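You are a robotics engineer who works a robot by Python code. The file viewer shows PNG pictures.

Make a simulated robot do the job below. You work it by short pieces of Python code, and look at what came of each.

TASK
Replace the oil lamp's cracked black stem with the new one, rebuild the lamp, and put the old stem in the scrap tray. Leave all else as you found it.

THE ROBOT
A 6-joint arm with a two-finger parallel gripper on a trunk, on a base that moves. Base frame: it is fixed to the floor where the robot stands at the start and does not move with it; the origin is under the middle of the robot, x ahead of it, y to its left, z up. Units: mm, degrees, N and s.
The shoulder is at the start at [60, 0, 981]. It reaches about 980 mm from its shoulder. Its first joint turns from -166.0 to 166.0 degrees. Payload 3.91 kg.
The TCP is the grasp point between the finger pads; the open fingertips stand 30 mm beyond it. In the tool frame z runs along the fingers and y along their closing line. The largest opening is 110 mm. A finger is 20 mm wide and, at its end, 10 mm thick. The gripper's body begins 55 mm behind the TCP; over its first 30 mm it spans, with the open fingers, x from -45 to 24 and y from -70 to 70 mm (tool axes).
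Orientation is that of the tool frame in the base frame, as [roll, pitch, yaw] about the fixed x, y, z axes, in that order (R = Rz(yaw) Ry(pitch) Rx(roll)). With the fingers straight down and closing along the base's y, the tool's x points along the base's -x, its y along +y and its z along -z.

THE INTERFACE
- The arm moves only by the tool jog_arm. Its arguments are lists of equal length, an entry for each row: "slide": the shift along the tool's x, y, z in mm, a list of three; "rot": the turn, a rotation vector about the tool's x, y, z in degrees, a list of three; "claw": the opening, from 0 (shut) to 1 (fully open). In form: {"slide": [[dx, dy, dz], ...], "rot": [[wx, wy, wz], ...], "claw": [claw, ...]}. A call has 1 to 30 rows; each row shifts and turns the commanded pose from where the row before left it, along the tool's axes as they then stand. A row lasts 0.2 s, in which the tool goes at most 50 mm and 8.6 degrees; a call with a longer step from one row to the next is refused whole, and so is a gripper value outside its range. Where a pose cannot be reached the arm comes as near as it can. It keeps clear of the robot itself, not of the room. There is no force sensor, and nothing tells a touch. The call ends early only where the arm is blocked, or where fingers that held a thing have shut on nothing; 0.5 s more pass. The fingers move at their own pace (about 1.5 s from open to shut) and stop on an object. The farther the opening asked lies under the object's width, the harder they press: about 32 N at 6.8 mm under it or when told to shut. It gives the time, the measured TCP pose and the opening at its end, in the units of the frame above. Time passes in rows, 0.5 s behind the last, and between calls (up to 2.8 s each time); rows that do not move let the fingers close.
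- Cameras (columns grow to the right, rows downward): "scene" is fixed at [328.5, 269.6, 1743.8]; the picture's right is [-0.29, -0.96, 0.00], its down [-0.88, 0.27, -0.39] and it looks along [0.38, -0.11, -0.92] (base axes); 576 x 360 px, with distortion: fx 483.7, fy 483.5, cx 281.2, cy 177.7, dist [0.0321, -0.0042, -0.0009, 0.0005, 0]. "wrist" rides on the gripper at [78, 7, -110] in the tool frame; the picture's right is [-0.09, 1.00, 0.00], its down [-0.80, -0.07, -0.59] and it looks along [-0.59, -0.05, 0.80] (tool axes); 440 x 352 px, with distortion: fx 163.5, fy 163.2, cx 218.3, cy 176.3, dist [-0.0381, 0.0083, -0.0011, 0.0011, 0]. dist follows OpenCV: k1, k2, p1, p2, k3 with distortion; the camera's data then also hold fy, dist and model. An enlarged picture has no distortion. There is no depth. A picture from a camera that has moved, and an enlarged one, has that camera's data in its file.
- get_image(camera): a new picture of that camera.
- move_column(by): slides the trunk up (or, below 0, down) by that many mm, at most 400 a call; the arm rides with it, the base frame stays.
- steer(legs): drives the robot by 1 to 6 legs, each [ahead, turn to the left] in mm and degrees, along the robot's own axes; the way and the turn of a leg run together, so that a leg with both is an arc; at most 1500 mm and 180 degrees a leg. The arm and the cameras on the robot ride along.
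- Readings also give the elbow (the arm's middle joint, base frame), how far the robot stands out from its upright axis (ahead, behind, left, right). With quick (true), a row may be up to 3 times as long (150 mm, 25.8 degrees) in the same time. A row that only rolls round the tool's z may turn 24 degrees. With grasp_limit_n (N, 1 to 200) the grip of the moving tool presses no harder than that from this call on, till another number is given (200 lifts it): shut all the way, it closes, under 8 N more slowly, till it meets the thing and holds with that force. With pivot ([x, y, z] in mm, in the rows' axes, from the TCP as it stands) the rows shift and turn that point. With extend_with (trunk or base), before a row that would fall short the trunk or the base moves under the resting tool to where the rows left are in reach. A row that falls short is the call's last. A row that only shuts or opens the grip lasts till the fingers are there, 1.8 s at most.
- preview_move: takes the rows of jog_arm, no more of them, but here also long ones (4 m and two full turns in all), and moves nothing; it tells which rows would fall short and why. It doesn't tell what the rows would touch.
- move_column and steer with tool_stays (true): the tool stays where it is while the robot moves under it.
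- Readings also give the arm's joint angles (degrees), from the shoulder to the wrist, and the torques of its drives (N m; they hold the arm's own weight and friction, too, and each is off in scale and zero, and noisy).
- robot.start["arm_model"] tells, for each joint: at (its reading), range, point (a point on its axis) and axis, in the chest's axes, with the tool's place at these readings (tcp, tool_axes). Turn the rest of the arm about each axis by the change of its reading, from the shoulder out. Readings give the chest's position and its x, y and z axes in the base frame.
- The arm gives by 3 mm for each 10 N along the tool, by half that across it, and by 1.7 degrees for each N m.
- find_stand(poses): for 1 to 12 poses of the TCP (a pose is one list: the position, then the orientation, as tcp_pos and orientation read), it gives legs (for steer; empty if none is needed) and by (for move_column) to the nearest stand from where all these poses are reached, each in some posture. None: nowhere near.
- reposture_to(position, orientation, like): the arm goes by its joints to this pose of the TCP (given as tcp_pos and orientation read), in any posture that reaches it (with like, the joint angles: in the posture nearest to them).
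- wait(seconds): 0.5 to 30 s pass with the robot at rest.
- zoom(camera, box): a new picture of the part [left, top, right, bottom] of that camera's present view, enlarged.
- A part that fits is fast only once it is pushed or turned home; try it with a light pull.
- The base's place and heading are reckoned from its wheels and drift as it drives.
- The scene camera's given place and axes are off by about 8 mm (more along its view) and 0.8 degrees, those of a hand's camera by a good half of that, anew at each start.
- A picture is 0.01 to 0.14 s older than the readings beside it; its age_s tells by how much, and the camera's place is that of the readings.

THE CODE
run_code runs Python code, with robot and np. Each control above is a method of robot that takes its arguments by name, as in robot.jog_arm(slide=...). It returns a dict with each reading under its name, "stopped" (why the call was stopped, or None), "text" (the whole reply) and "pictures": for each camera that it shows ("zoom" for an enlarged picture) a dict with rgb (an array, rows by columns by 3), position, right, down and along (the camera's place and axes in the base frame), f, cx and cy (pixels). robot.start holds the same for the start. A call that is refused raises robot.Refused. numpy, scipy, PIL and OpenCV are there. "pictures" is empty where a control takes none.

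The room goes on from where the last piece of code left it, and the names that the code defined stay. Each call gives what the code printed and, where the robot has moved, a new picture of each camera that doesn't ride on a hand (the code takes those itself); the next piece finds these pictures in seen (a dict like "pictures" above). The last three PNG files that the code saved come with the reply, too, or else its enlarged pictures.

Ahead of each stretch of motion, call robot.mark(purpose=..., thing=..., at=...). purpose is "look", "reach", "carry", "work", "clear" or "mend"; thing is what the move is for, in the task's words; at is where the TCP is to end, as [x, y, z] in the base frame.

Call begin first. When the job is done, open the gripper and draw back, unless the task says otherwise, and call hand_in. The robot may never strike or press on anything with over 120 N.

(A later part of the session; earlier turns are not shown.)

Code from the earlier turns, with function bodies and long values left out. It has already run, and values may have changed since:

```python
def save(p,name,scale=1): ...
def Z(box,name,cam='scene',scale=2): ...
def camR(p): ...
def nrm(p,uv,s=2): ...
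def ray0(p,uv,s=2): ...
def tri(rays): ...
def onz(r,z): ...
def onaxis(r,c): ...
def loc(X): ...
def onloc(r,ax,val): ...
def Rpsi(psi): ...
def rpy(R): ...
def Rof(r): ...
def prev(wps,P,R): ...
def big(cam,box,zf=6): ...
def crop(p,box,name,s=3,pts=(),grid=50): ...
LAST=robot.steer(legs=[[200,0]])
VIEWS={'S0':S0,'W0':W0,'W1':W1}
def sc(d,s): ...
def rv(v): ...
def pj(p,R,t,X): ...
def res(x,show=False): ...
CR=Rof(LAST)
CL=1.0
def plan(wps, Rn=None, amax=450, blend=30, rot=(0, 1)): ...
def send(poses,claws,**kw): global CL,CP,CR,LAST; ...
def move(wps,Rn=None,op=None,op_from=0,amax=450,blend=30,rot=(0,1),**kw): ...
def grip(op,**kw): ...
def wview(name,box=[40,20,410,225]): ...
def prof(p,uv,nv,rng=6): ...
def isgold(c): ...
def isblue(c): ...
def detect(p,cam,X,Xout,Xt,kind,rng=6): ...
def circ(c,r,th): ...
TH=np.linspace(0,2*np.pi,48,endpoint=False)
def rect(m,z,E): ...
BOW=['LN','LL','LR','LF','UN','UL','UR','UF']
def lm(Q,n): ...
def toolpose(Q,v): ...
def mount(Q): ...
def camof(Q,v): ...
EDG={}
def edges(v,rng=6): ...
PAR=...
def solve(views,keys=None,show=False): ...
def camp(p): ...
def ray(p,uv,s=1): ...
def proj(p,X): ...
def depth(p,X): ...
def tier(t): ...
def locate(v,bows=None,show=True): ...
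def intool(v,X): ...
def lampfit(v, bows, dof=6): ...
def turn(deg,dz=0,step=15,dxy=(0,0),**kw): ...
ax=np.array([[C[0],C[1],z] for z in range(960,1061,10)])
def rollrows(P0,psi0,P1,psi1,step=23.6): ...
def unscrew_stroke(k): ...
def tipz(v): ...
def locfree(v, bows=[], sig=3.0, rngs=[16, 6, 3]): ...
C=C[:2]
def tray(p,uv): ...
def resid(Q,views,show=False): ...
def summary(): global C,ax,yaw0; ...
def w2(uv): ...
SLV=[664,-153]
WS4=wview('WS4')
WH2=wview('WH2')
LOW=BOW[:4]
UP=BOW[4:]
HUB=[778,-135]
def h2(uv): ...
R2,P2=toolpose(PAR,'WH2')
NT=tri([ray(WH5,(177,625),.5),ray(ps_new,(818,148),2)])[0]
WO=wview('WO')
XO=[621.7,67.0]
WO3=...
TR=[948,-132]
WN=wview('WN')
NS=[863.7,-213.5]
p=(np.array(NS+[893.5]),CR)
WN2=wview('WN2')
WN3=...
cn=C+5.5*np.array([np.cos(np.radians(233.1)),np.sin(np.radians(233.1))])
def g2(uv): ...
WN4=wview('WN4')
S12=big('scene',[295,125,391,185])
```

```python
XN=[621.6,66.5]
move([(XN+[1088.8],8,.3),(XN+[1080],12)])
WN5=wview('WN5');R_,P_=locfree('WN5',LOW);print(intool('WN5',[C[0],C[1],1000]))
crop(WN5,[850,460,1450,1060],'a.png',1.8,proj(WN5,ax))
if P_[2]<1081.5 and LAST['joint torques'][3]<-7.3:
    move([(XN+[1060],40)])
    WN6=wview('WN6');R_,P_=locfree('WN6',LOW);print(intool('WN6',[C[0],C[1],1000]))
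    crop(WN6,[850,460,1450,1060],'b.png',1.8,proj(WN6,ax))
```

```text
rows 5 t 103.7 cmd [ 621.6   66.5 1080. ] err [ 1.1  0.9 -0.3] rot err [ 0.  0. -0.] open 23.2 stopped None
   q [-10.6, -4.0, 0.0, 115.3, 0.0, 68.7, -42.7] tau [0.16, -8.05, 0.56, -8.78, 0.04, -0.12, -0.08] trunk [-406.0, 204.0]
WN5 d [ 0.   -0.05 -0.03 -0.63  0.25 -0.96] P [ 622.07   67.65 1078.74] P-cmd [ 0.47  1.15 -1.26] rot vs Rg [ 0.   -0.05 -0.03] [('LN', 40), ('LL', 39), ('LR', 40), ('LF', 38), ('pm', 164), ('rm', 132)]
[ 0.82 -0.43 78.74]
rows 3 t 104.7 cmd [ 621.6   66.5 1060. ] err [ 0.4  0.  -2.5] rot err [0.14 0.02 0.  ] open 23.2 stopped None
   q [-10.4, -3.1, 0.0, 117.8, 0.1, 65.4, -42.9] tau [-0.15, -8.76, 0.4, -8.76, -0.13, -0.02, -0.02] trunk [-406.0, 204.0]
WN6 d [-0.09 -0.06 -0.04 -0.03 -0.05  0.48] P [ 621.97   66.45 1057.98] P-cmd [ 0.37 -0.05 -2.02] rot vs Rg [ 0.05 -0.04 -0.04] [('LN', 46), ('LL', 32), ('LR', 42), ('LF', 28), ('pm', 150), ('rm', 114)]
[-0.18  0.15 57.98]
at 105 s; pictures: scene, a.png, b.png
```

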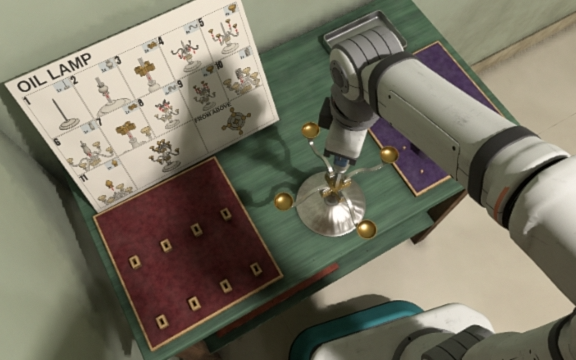

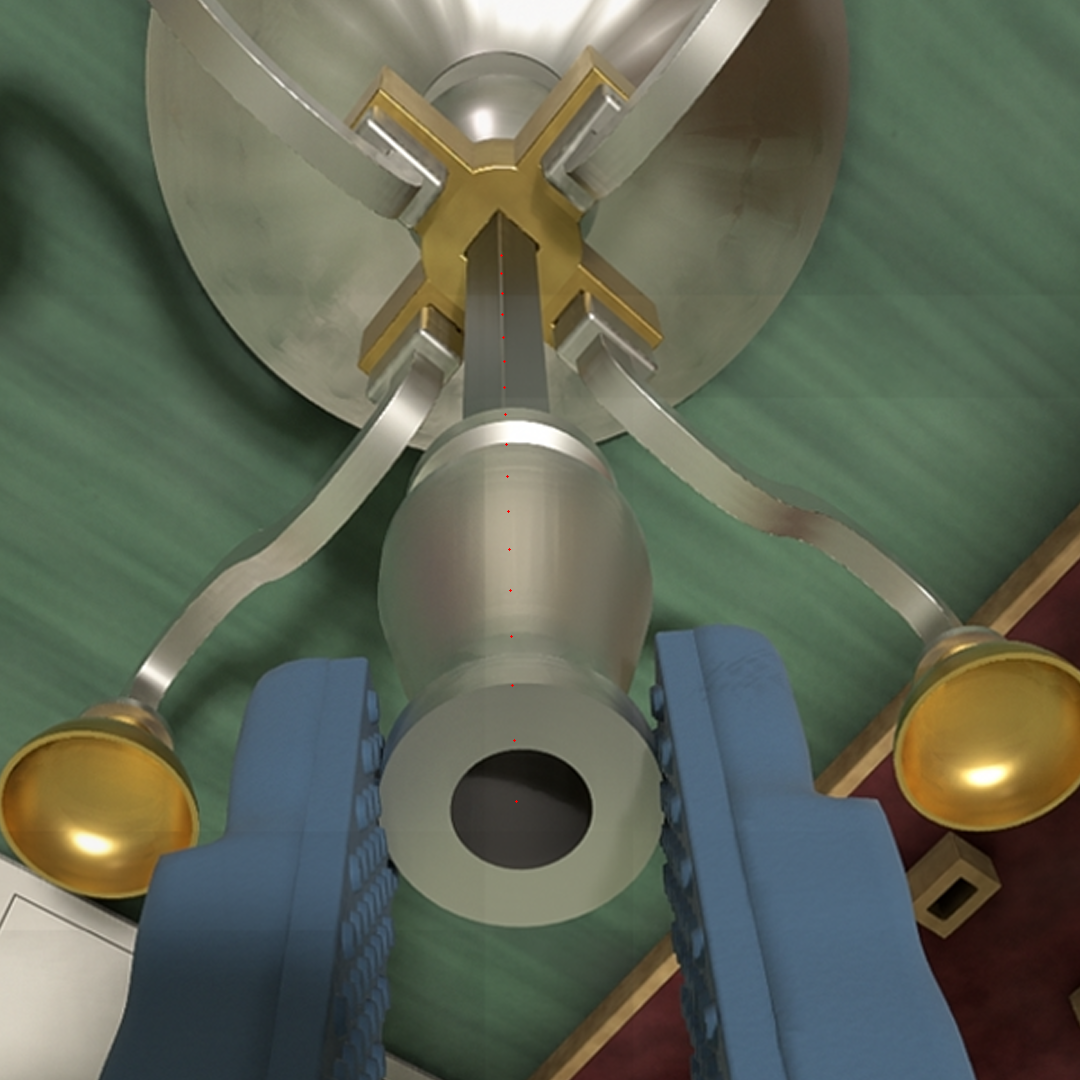

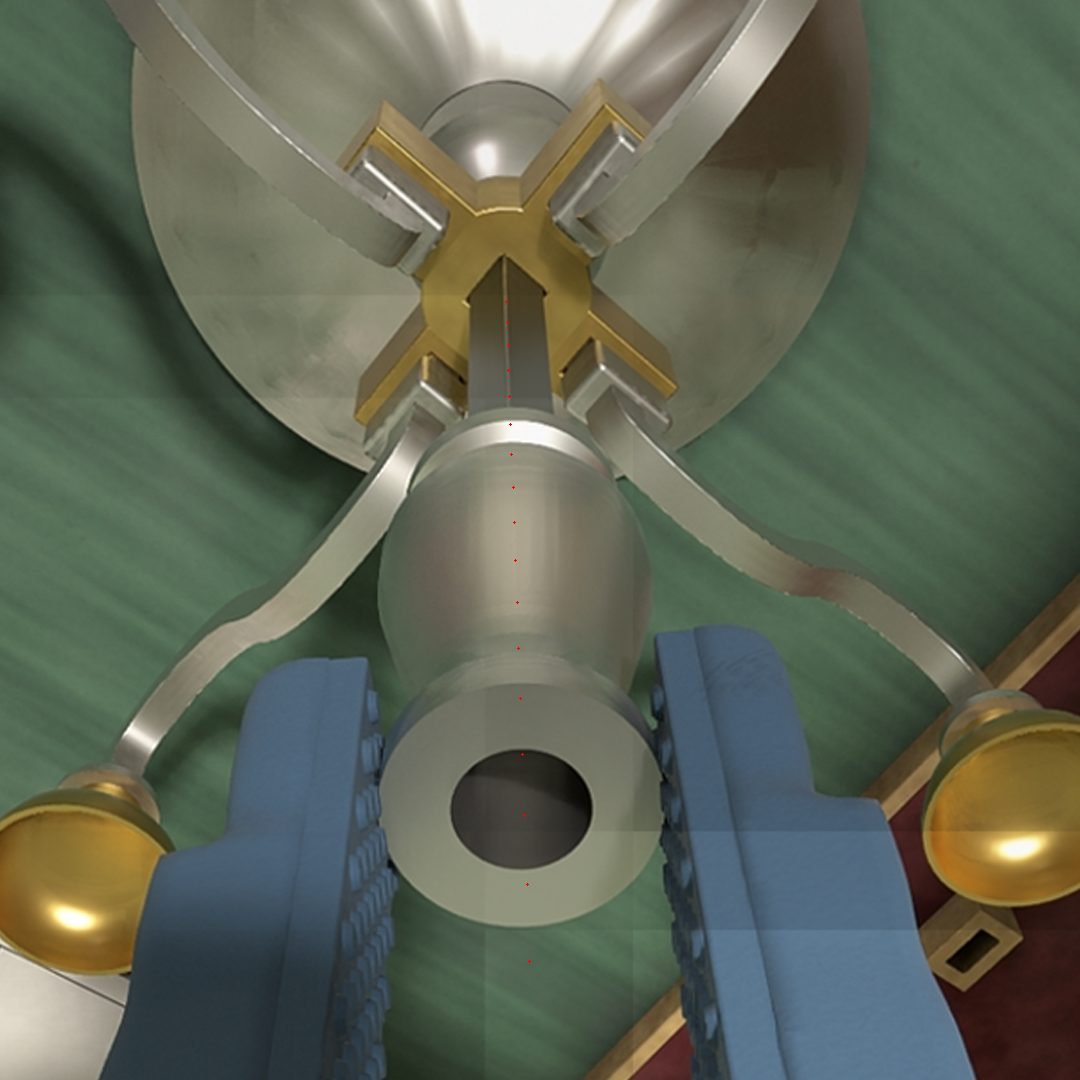

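```python
XN=[621.7,66.8]
move([(XN+[992],55,1),(XN+[977],22)])
WN7=wview('WN7');R_,P_=locfree('WN7',LOW);print(intool('WN7',[C[0],C[1],957]))
crop(WN7,[850,560,1450,1160],'b.png',1.8,proj(WN7,ax))
```

```text
rows 11 t 107.3 cmd [621.7  66.8 977. ] err [0.2 0.3 1.3] rot err [ 0.08 -0.06 -0.  ] open 23.2 stopped None
   q [-10.5, 2.2, 0.0, 125.7, 0.1, 52.1, -42.8] tau [-0.76, -7.23, 0.2, -5.9, -0.14, -0.1, -0.01] trunk [-406.0, 204.0]
WN7 d [-0.01 -0.05 -0.04  0.39 -0.03 -0.23] P [622.29  67.07 978.07] P-cmd [0.59 0.27 1.07] rot vs Rg [ 0.07 -0.11 -0.04] [('LN', 41), ('LL', 19), ('LR', 43), ('LF', 22), ('pm', 116), ('rm', 100)]
[ 0.48  0.05 21.07]
at 107 s; pictures: scene, b.png
```

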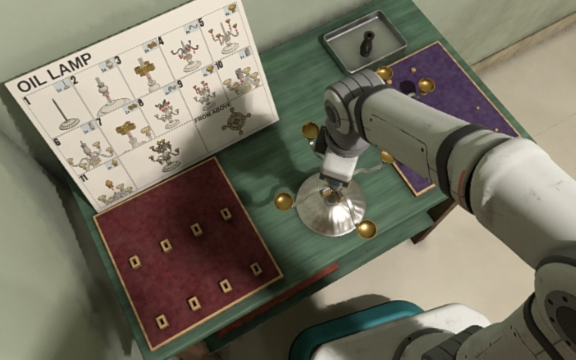

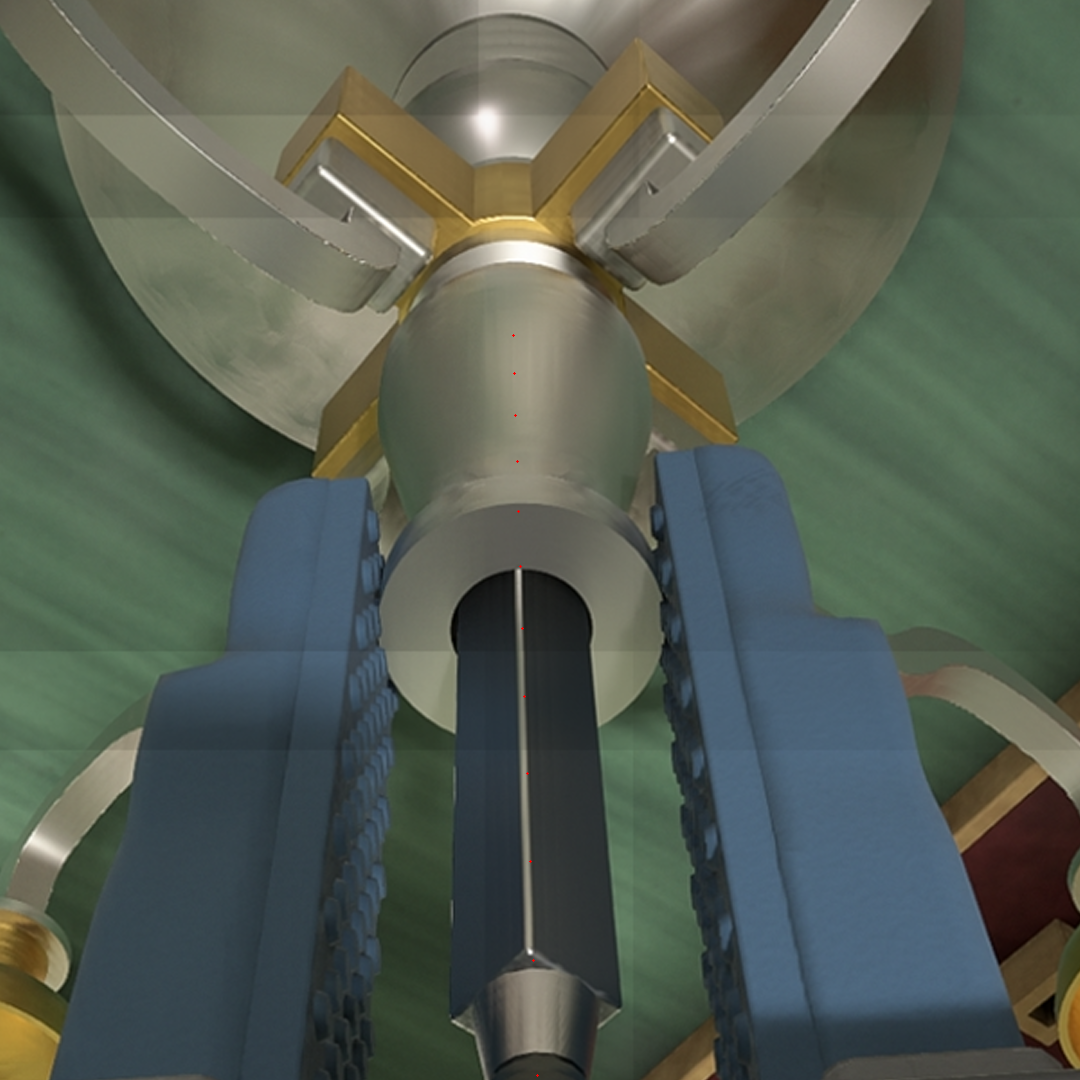

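```python
R6,P6=toolpose(PAR,'WH6')
for b in UP: PAR['M'+b]=(PAR[b]-P2)@R2@R6.T+P6
MB=['M'+b for b in UP]
for v in ['WN','WT','WN3']:
    d=PAR['d'+v].copy();x=lampfit(v,MB);print([(e[0],len(e[1])) for e in EDG[v]]);PAR['d'+v]=d
crop(WN,[1400,400,2310,1200],'a.png',1.2,np.vstack([proj(WN,circ(PAR[b],PAR['rb'][0],TH)) for b in MB]))
```

```text
WN lamp shift xyz,yaw [ 0.14 -0.99  0.44  0.23] tool [ 860.97 -211.88  892.49]
[('MUL', 34), ('MUR', 34), ('MUF', 11), ('pm', 155)]
WT lamp shift xyz,yaw [ 0.4  -0.45  1.22 -0.51] tool [ 946.12 -131.02  884.96]
[('MUF', 43), ('pm', 129)]
WN3 lamp shift xyz,yaw [-1.18  0.52  1.86  0.1 ] tool [ 621.27   67.56 1112.01]
[('MUN', 48), ('MUL', 47), ('MUR', 25), ('MUF', 35), ('pm', 179), ('rm', 150)]
at 107 s; pictures: a.png
```

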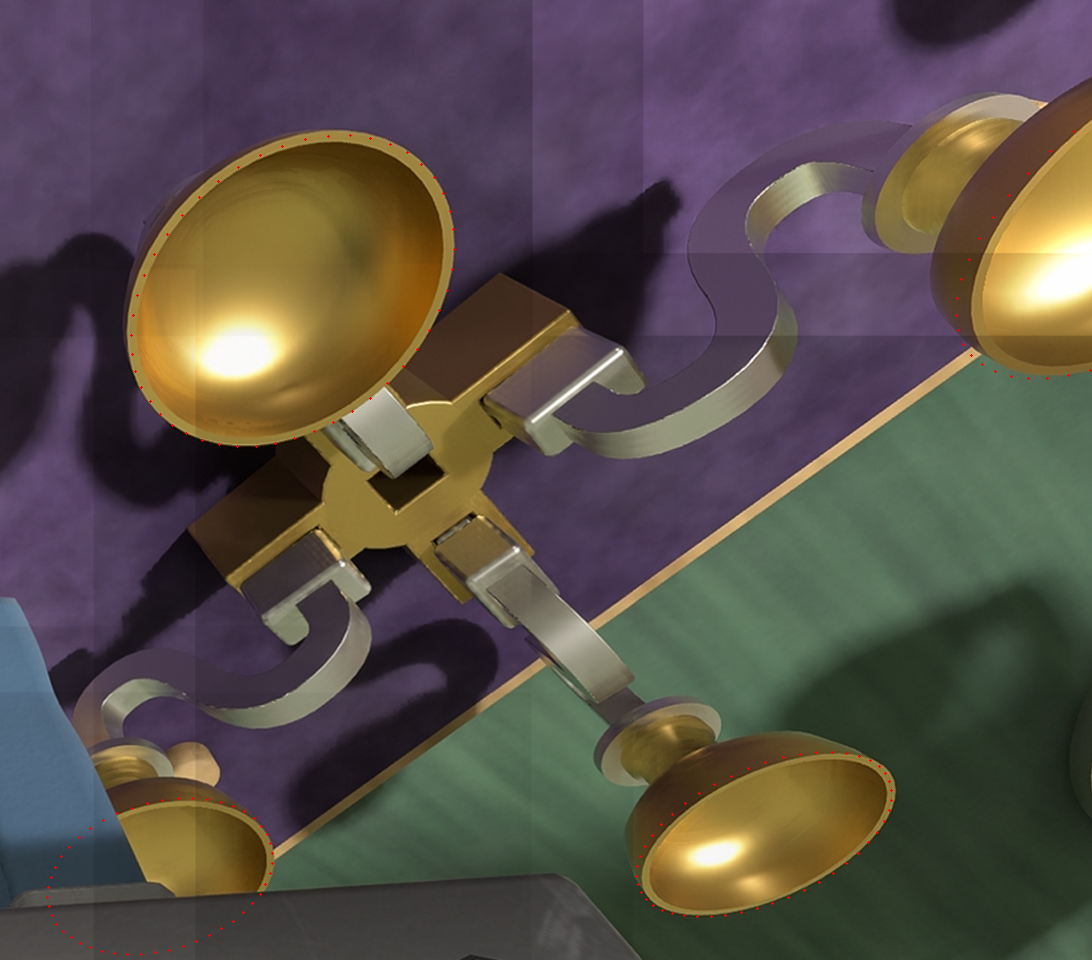

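```python
robot.mark(purpose='clear',thing='new stem',at=XN+[979.5])
p=(np.array(XN+[979.]),CR)
send([p,p],[50/110]*2)
robot.mark(purpose='reach',thing='upper hub of the oil lamp',at=HUB+[846])
move([(XN+[1058],140,3),(XN+[1100],240,35),(HUB+[1080],240,80),(HUB+[905],220,3),(HUB+[846],70)])
WH7=wview('WH7');locfree('WH7',[])
crop(WH7,[850,560,1450,1160],'b.png',1.8)
S13=big('scene',[295,145,391,205]);VIEWS['S13']=S13;save(S13,'c.png',2)
```

```text
rows 2 t 108.2 cmd [621.7  66.8 979. ] err [ 0.3  0.4 -1. ] rot err [ 0.08 -0.06 -0.  ] open 50.2 stopped None
   q [-10.6, 2.2, 0.0, 125.7, 0.0, 52.1, -42.7] tau [-0.33, -9.81, 0.6, -7.31, -0.06, 0.01, -0.05] trunk [-406.0, 204.0]
rows 19 t 112.5 cmd [ 778. -135.  846.] err [ 0.9  2.  -3.7] rot err [ 0.08 -0.06 -0.  ] open 50.2 stopped None
   q [14.4, 34.0, 0.0, 102.7, 0.1, 43.2, -67.8] tau [-0.12, -20.03, 0.49, -6.51, -0.07, -0.09, -0.1] trunk [-406.0, 204.0]
WH7 d [-0.04  0.01  0.02  0.1   0.86  1.04] P [ 779.   -132.14  843.34] P-cmd [ 1.    2.86 -2.66] rot vs Rg [ 0.04 -0.05  0.02] [('pm', 98)]
at 112 s; pictures: scene, b.png, c.png
```

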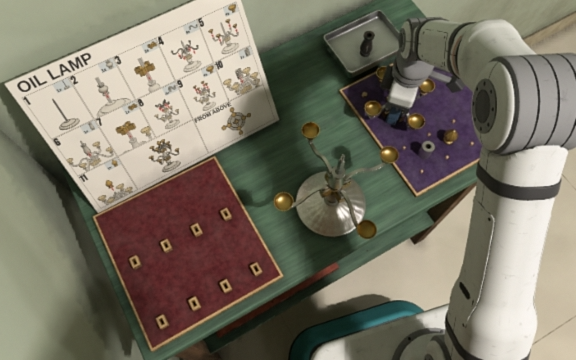

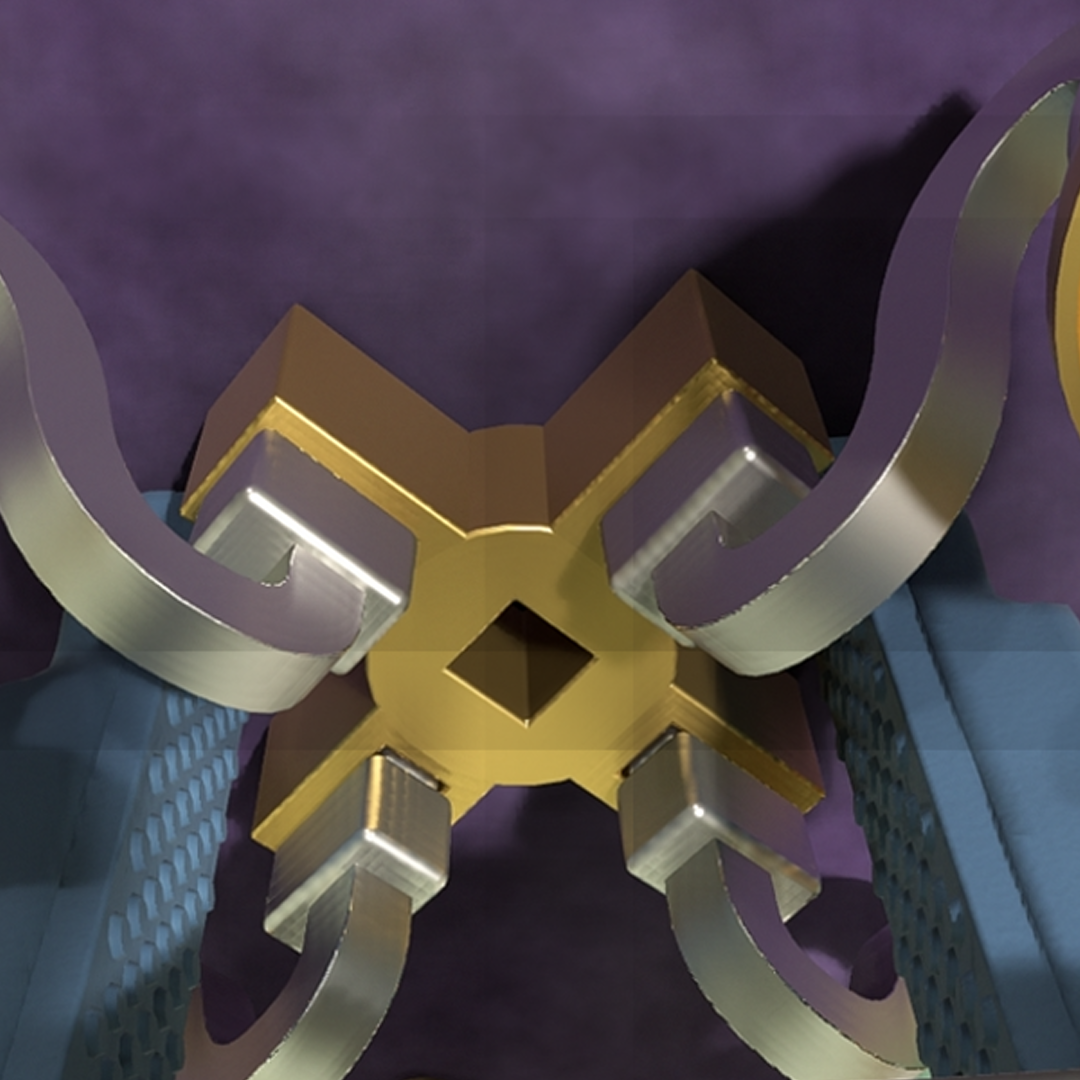

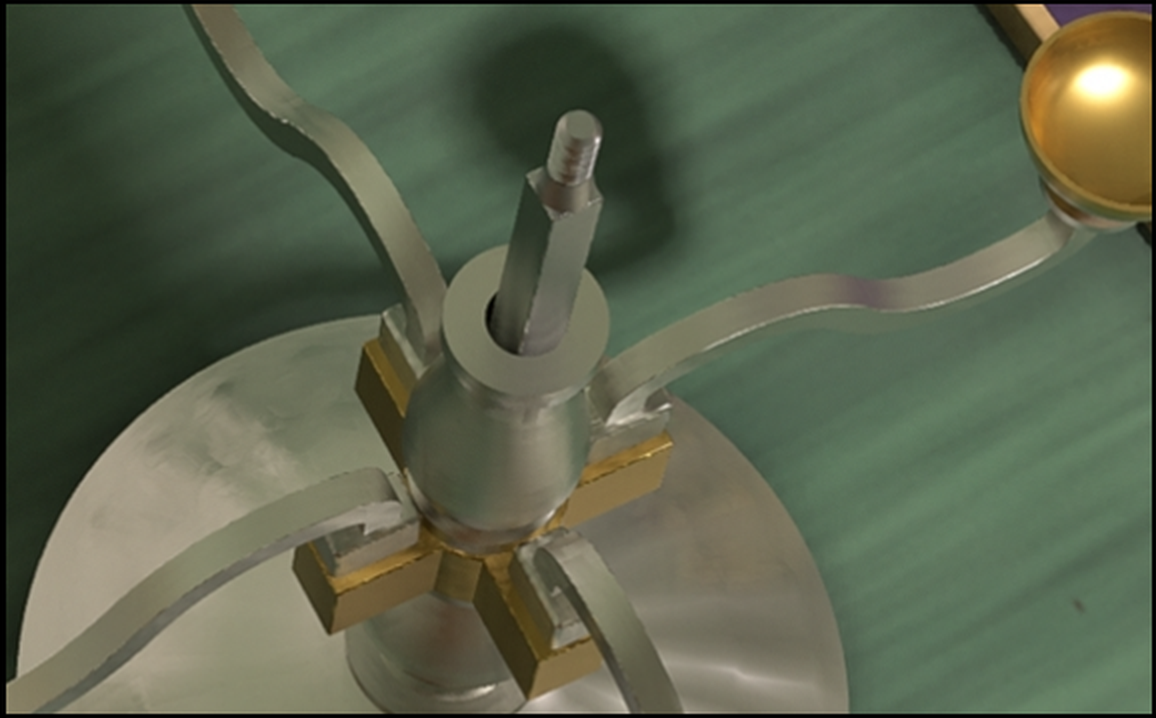

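```python
grip(0,grasp_limit_n=35)
if 36.5<LAST['opening']<39.5:
    robot.mark(purpose='carry',thing='upper hub of the oil lamp',at=[621.5,66.5,1064])
    XH=[621.5,66.5]
    move([(HUB+[862],30,3),(HUB+[1105],180,80),(XH+[1115],180,30),(XH+[1064],70)],amax=300)
    WH8=wview('WH8');locfree('WH8',LOW);print(intool('WH8',[C[0],C[1],1023]))
    crop(WH8,[850,560,1450,1160],'b.png',1.8,proj(WH8,ax));save(WH8,'a.png',.6)
    S14=big('scene',[295,105,400,195]);VIEWS['S14']=S14;save(S14,'c.png',1.6)
```

```text
rows 1 t 113.2 cmd [ 778. -135.  846.] err [ 1.   1.9 -3.4] rot err [ 0.  0. -0.] open 37.8 stopped None
   q [14.4, 34.0, 0.0, 102.7, 0.0, 43.3, -67.7] tau [-0.37, -19.59, 0.47, -6.39, -0.02, -0.18, -0.03] trunk [-406.0, 204.0]
rows 22 t 118.0 cmd [ 621.5   66.5 1064. ] err [ 1.1  0.5 -2.3] rot err [ 0.  0. -0.] open 37.8 stopped None
   q [-10.5, -3.4, 0.0, 117.4, 0.0, 66.0, -42.8] tau [-0.74, -10.24, 0.4, -10.22, -0.06, 0.02, -0.02] trunk [-406.0, 204.0]
WH8 d [ 0.   -0.07 -0.05 -0.7  -0.11 -0.01] P [ 621.9    66.89 1061.69] P-cmd [ 0.4   0.39 -2.31] rot vs Rg [ 0.   -0.07 -0.05] [('LN', 47), ('LL', 24), ('LR', 44), ('LF', 20), ('pm', 127), ('rm', 92)]
[ 0.09 -0.13 38.69]
at 118 s; pictures: scene, b.png, a.png, c.png
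```

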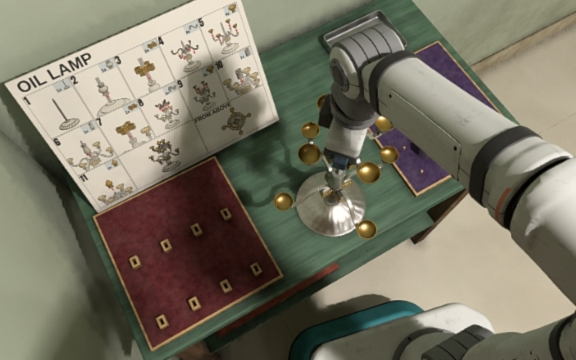

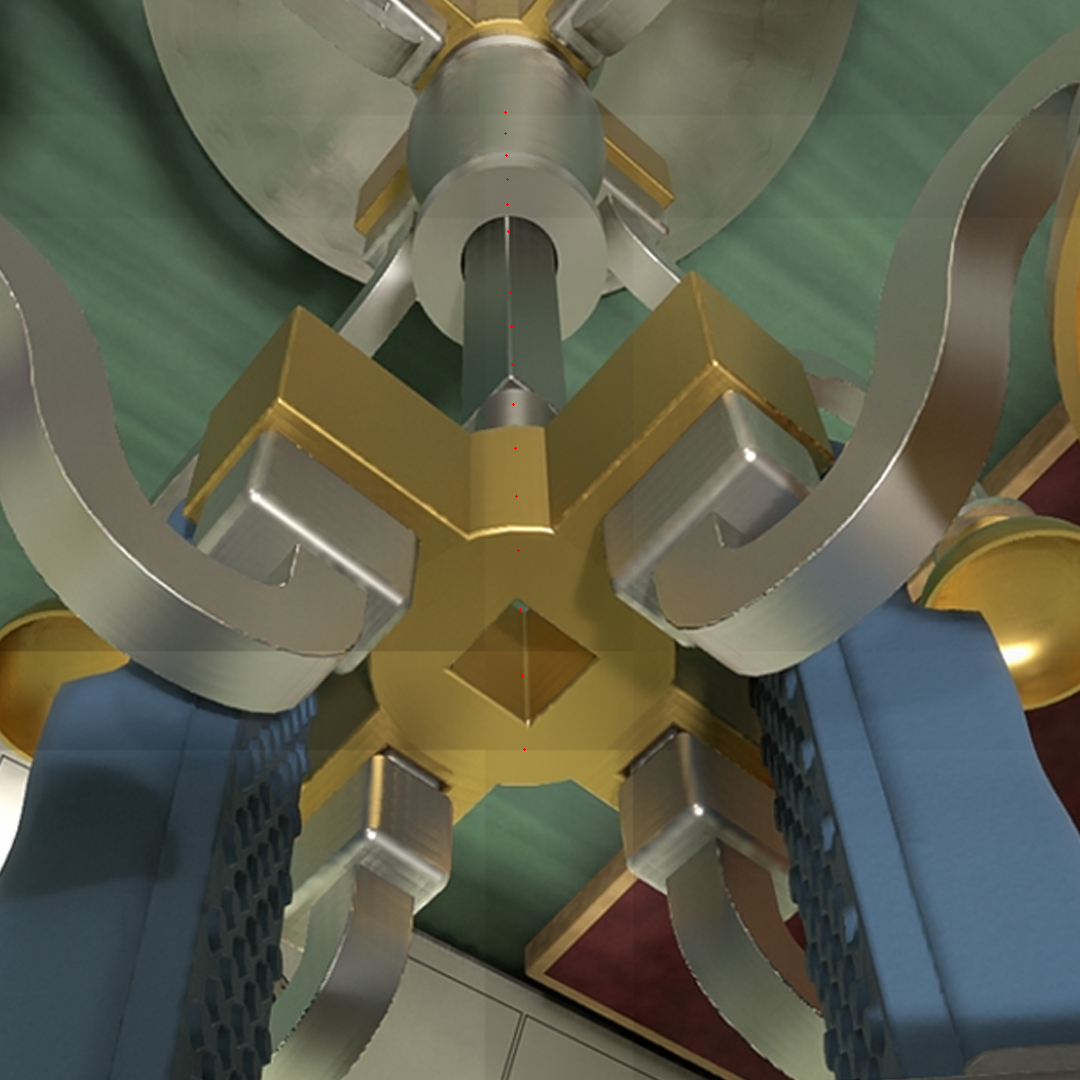

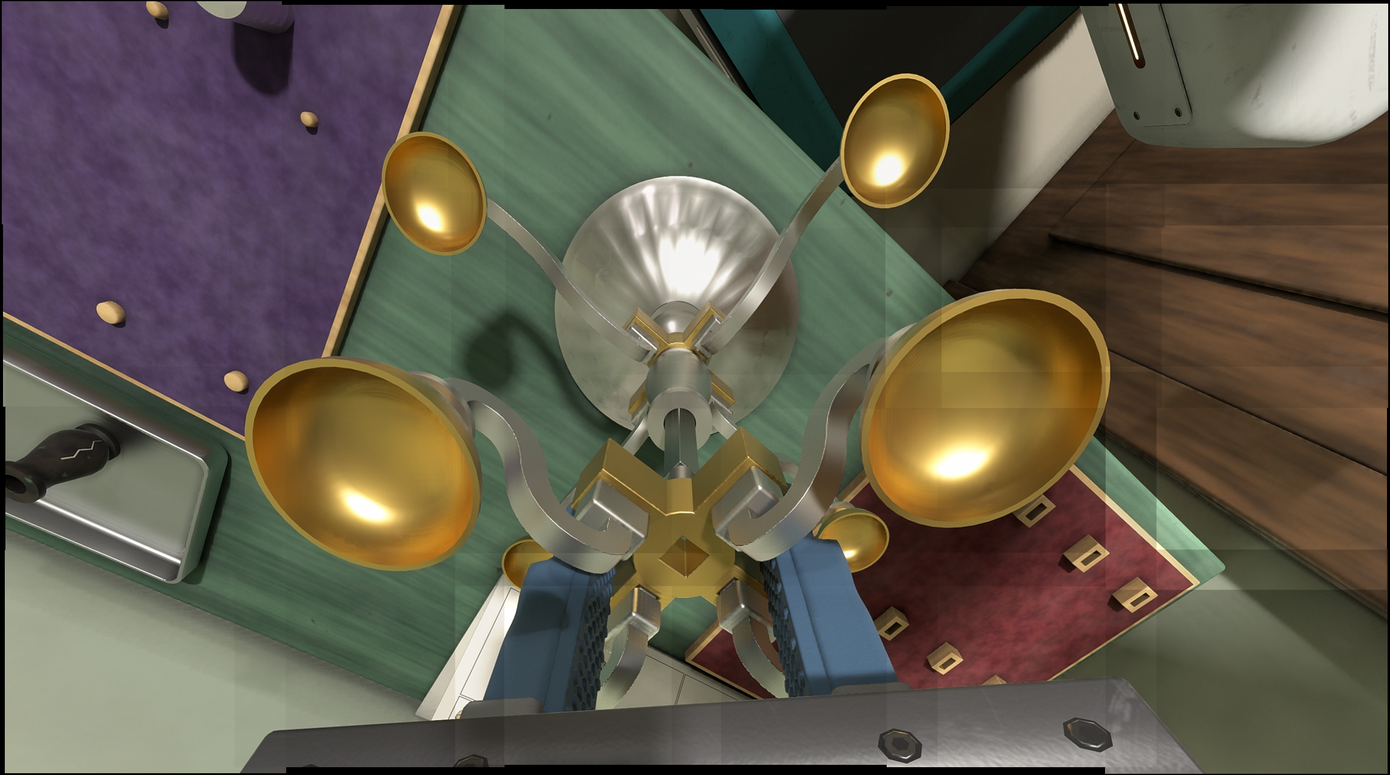

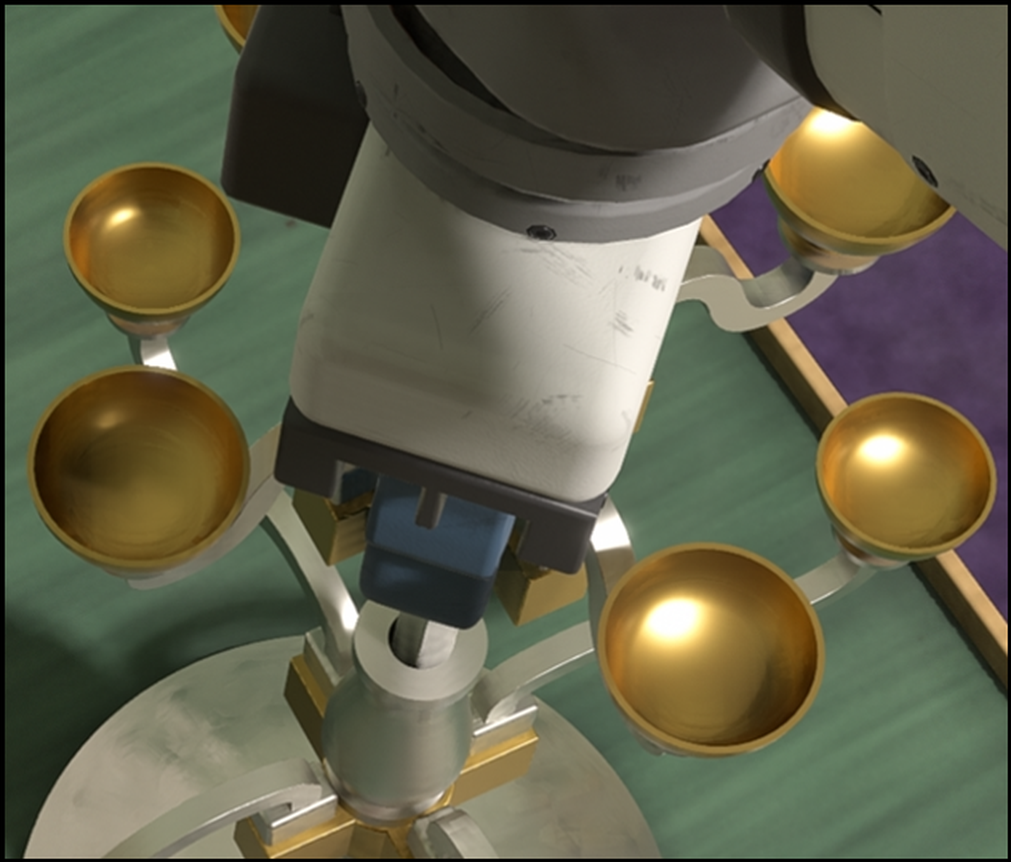

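```python
robot.mark(purpose='work',thing='upper hub of the oil lamp',at=[621.7,66.7,991])
XH=[621.5,66.3]
move([(XH+[1044],25,1),(XH+[1033],14)])
WH9=wview('WH9');R_,P_=locfree('WH9',LOW);print(intool('WH9',[C[0],C[1],1005]))
crop(WH9,[850,560,1450,1160],'a.png',1.8,proj(WH9,ax))
if P_[2]<1033.5 and LAST['joint torques'][3]<-7.3:
    XH=[621.7,66.7]
    move([(XH+[1002],40,1),(XH+[991],18)])
    WH10=wview('WH10');R_,P_=locfree('WH10',BOW);print(intool('WH10',[C[0],C[1],968]))
    crop(WH10,[850,560,1450,1160],'b.png',1.8,proj(WH10,ax))
```

```text
rows 9 t 120.0 cmd [ 621.5   66.3 1033. ] err [ 1.8  0.7 -0.5] rot err [ 0.  0. -0.] open 37.8 stopped None
   q [-10.5, -1.8, 0.0, 120.6, 0.0, 61.3, -42.8] tau [-0.18, -10.47, 0.46, -10.22, -0.02, 0.01, -0.11] trunk [-406.0, 204.0]
WH9 d [-0.01 -0.03 -0.04 -1.49 -0.33  0.19] P [ 621.81   66.67 1032.69] P-cmd [ 0.31  0.37 -0.31] rot vs Rg [-0.01 -0.03 -0.04] [('LN', 43), ('LL', 22), ('LR', 43), ('LF', 20), ('pm', 113), ('rm', 89)]
[-0.17 -0.1  27.69]
rows 8 t 121.8 cmd [621.7  66.7 991. ] err [ 0.2 -0.6  0.2] rot err [-0.06 -0.08 -0.  ] open 37.8 stopped None
   q [-10.6, 0.9, 0.0, 124.6, -0.1, 54.4, -42.6] tau [-2.27, -9.52, 0.34, -8.5, 0.86, -0.04, -0.05] trunk [-406.0, 204.0]
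WH10 d [-0.   -0.04 -0.03 -0.32  0.43  0.5 ] P [621.58  66.53 991.7 ] P-cmd [-0.12 -0.17  0.7 ] rot vs Rg [-0.06 -0.12 -0.03] [('LN', 43), ('LL', 18), ('LR', 43), ('LF', 20), ('UN', 20), ('UR', 34), ('pm', 125), ('rm', 92)]
[-0.41 -0.15 23.7 ]
at 122 s; pictures: scene, a.png, b.png
```

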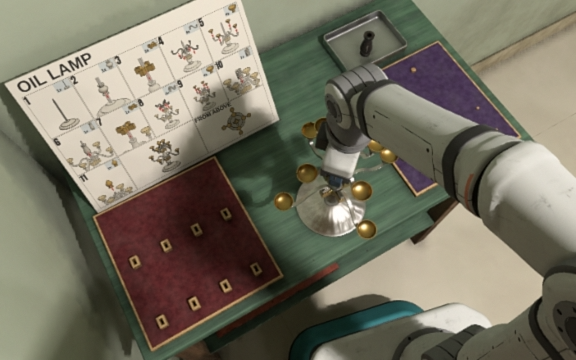

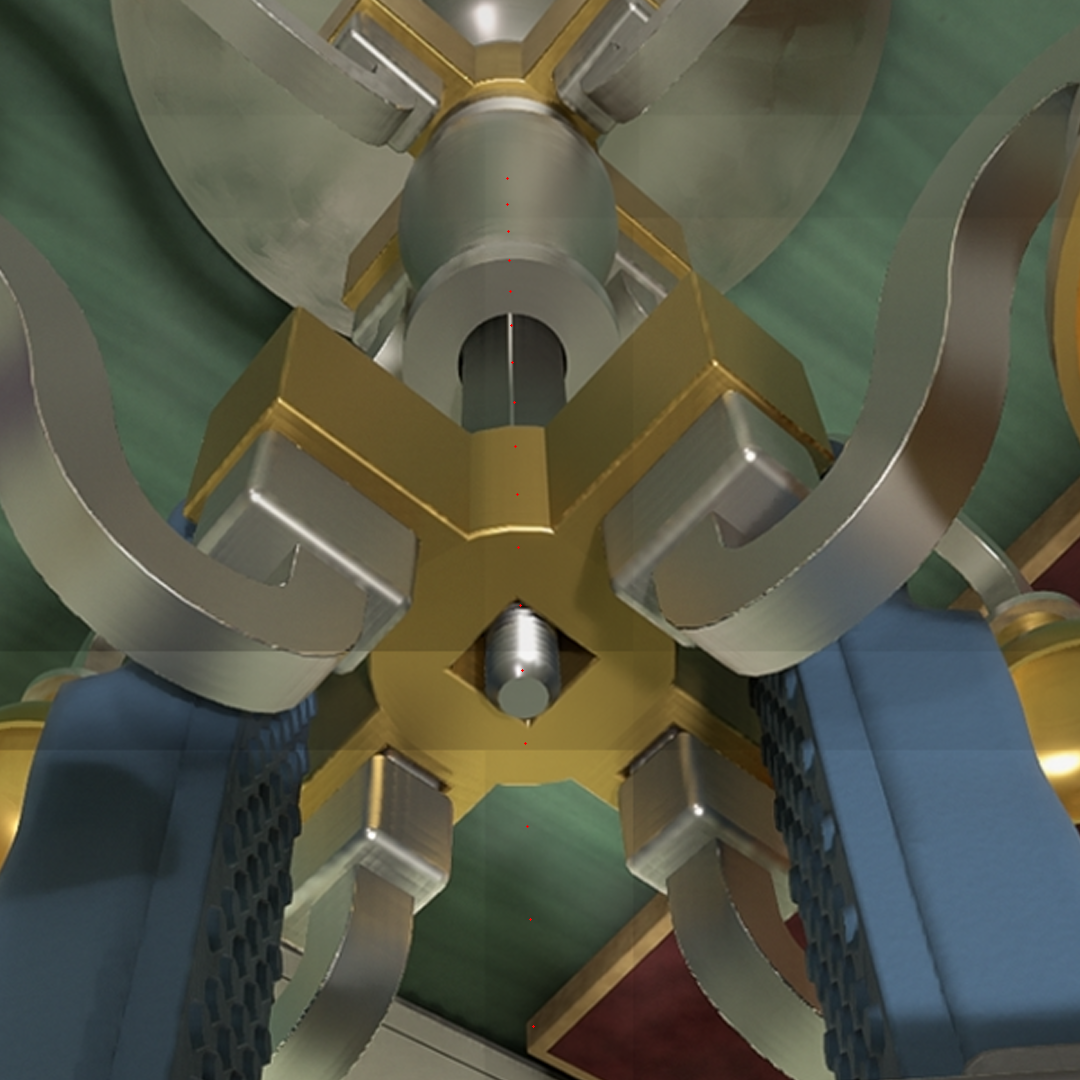

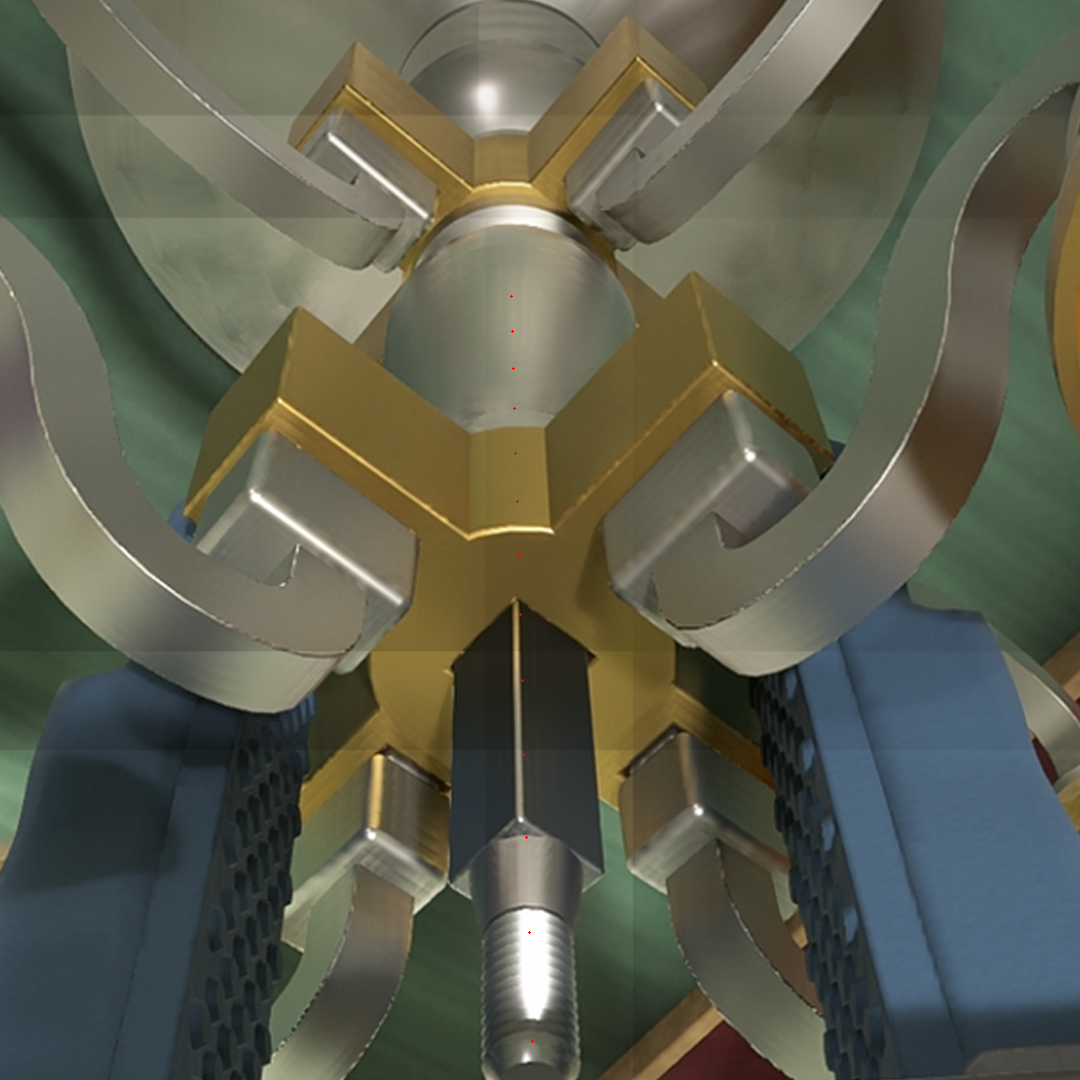

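```python
robot.mark(purpose='clear',thing='upper hub of the oil lamp',at=XH+[991])
grip(50)
robot.mark(purpose='reach',thing='ribbed sleeve of the oil lamp',at=SLV+[862])
SL2=[664,-152.4]
move([(XH+[1058],100,3),(XH+[1098],240,28),([655,-100,1095],240,50),(SL2+[1020],240,50),(SL2+[892],200,3),(SL2+[862.5],70)],op=42,op_from=.5)
WS5=wview('WS5');locfree('WS5',[]);print(intool('WS5',[664.24,-150.52,847.14]))
crop(WS5,[900,560,1400,1060],'b.png',2)
S15=big('scene',[270,110,400,242]);VIEWS['S15']=S15;lampfit('S15',UP);lampfit('S15',LOW);save(S15,'c.png',1.3)
```

```text
rows 1 t 122.6 cmd [621.7  66.7 991. ] err [ 2.   1.5 -0.4] rot err [-0.06 -0.08 -0.  ] open 49.9 stopped None
   q [-10.7, 1.1, 0.0, 124.6, -0.1, 54.3, -42.5] tau [-0.18, -9.61, 0.38, -7.03, -0.09, -0.07, -0.07] trunk [-406.0, 204.0]
rows 17 t 126.4 cmd [ 664.  -152.4  862.5] err [ 0.6  1.  -0.9] rot err [-0.04  0.28 -0.  ] open 42.0 stopped None
   q [20.3, 21.3, 0.0, 121.9, -0.2, 37.0, -73.4] tau [-0.74, -14.91, 0.46, -6.3, -0.09, -0.06, 0.0] trunk [-406.0, 204.0]
WS5 d [-0.   -0.06 -0.02 -0.28  1.96  1.09] P [ 664.32 -149.44  862.69] P-cmd [0.32 2.96 0.19] rot vs Rg [-0.04  0.22 -0.02] [('pm', 140)]
[ 0.87 -0.62 15.55]
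S15 lamp shift xyz,yaw [-0.06  0.12  0.    0.07] tool 
S15 lamp shift xyz,yaw [ 0.16 -0.21  0.    0.05] tool
at 126 s; pictures: scene, b.png, c.png
```

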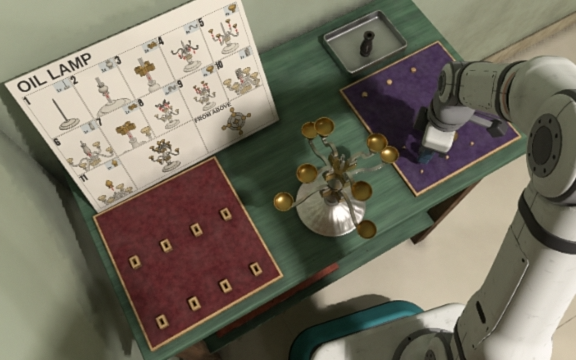

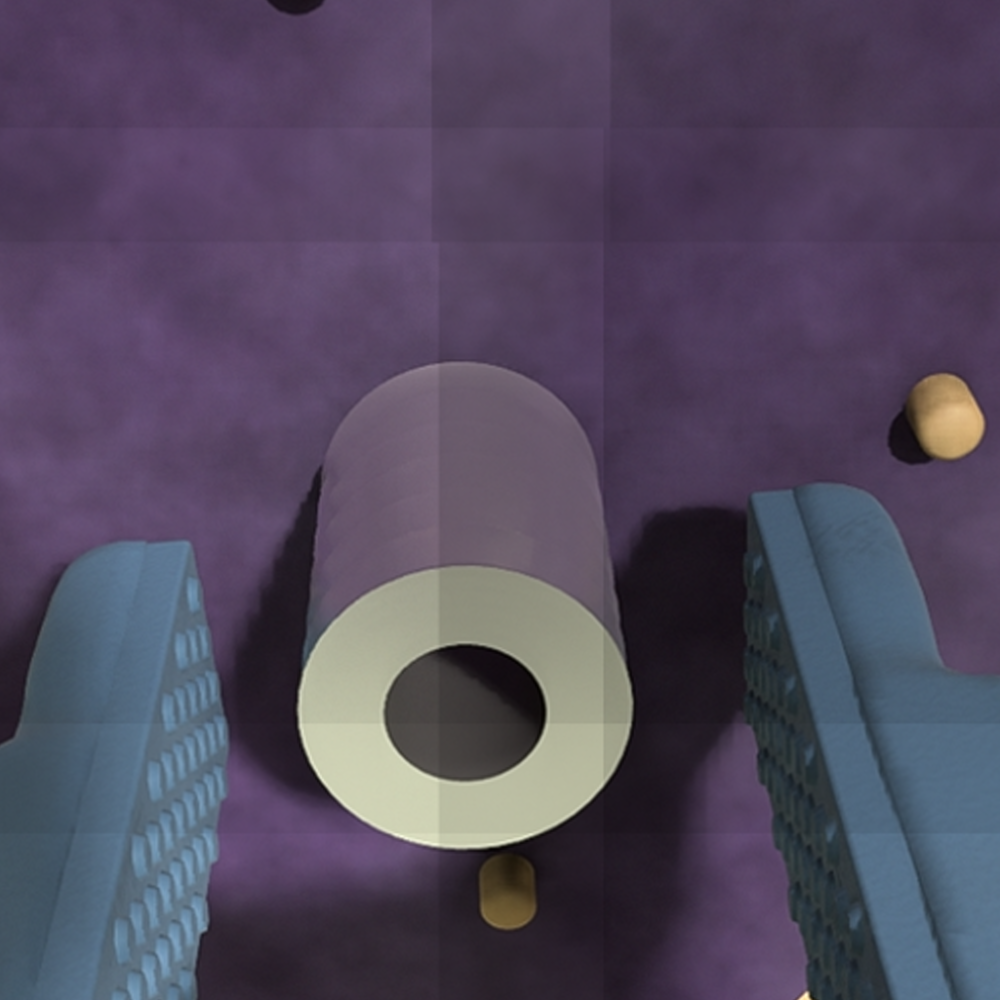

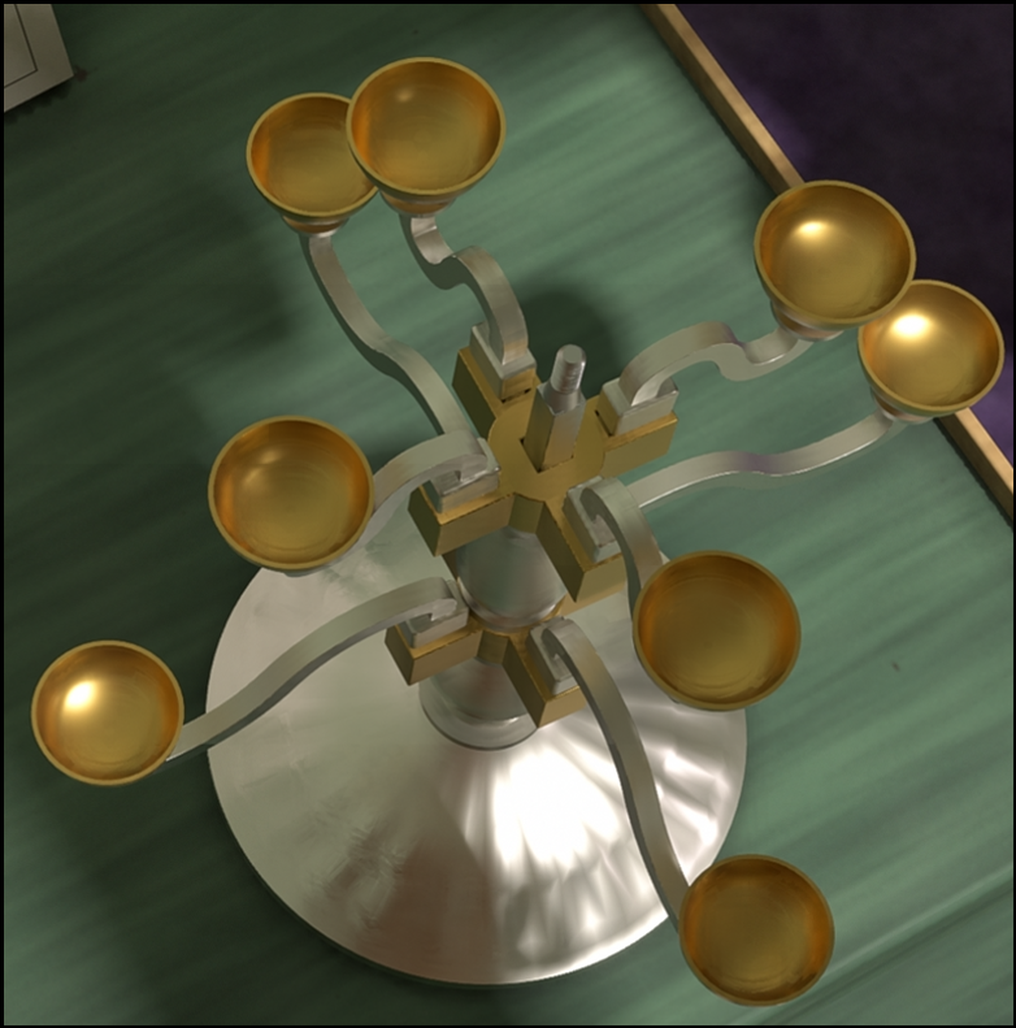

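```python
print(onz(tray(WS5,w2((465,712))),14.8),onz(tray(WS4,w2((481,739))),13.4))
SL2=[664,-154.0]
p=(np.array(SL2+[862.]),CR)
send([p,p],[CL,0],grasp_limit_n=30)
WS6=wview('WS6');locfree('WS6',[]);print(intool('WS6',[664.24,-150.52,847.14]))
if 22<LAST['opening']<25.5:
    XS=[621.6,66.4]
    robot.mark(purpose='carry',thing='ribbed sleeve of the oil lamp',at=XS+[1081])
    move([(SL2+[875],50,3),(SL2+[1040],240,50),([655,-100,1120],240,50),(XS+[1122],240,24),(XS+[1081],80)])
    WS7=wview('WS7');locfree('WS7',BOW);print(intool('WS7',[C[0],C[1],1023]))
    crop(WS7,[900,560,1400,1060],'b.png',2,proj(WS7,ax))
```

```text
[ 1.4  -1.05 14.8 ] [-0.13 -0.03 13.4 ]
rows 2 t 127.4 cmd [ 664. -154.  862.] err [-0.1  1.3 -1.3] rot err [-0.1  0.2 -0. ] open 23.1 stopped None
   q [20.5, 21.4, 0.0, 121.8, -0.2, 36.9, -73.7] tau [-0.22, -15.25, 0.3, -6.02, -0.06, -0.01, -0.05] trunk [-406.0, 204.0]
WS6 d [ 0.01 -0.03  0.    0.06  1.27  1.26] P [ 663.96 -151.43  861.96] P-cmd [-0.04  2.57 -0.04] rot vs Rg [-0.09  0.17  0.  ] [('pm', 138)]
[-0.94  0.3  14.81]
rows 15 t 130.9 cmd [ 621.6   66.4 1081. ] err [2.1 2.2 0.7] rot err [-0.1  0.2 -0. ] open 23.2 stopped None
   q [-10.7, -3.9, 0.0, 114.9, 0.0, 69.3, -42.6] tau [-0.29, -8.27, 0.43, -9.17, -0.11, -0.07, -0.03] trunk [-406.0, 204.0]
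WS7 d [ 0.04 -0.06 -0.02 -1.79 -0.99 -1.05] P [ 621.91   67.61 1080.65] P-cmd [ 0.31  1.21 -0.35] rot vs Rg [-0.06  0.14 -0.02] [('LN', 47), ('LL', 24), ('LR', 42), ('LF', 25), ('UN', 41), ('UL', 16), ('UR', 48), ('UF', 16), ('pm', 185), ('rm', 112)]
[ 0.51 -0.67 57.65]
at 131 s; pictures: scene, b.png
```

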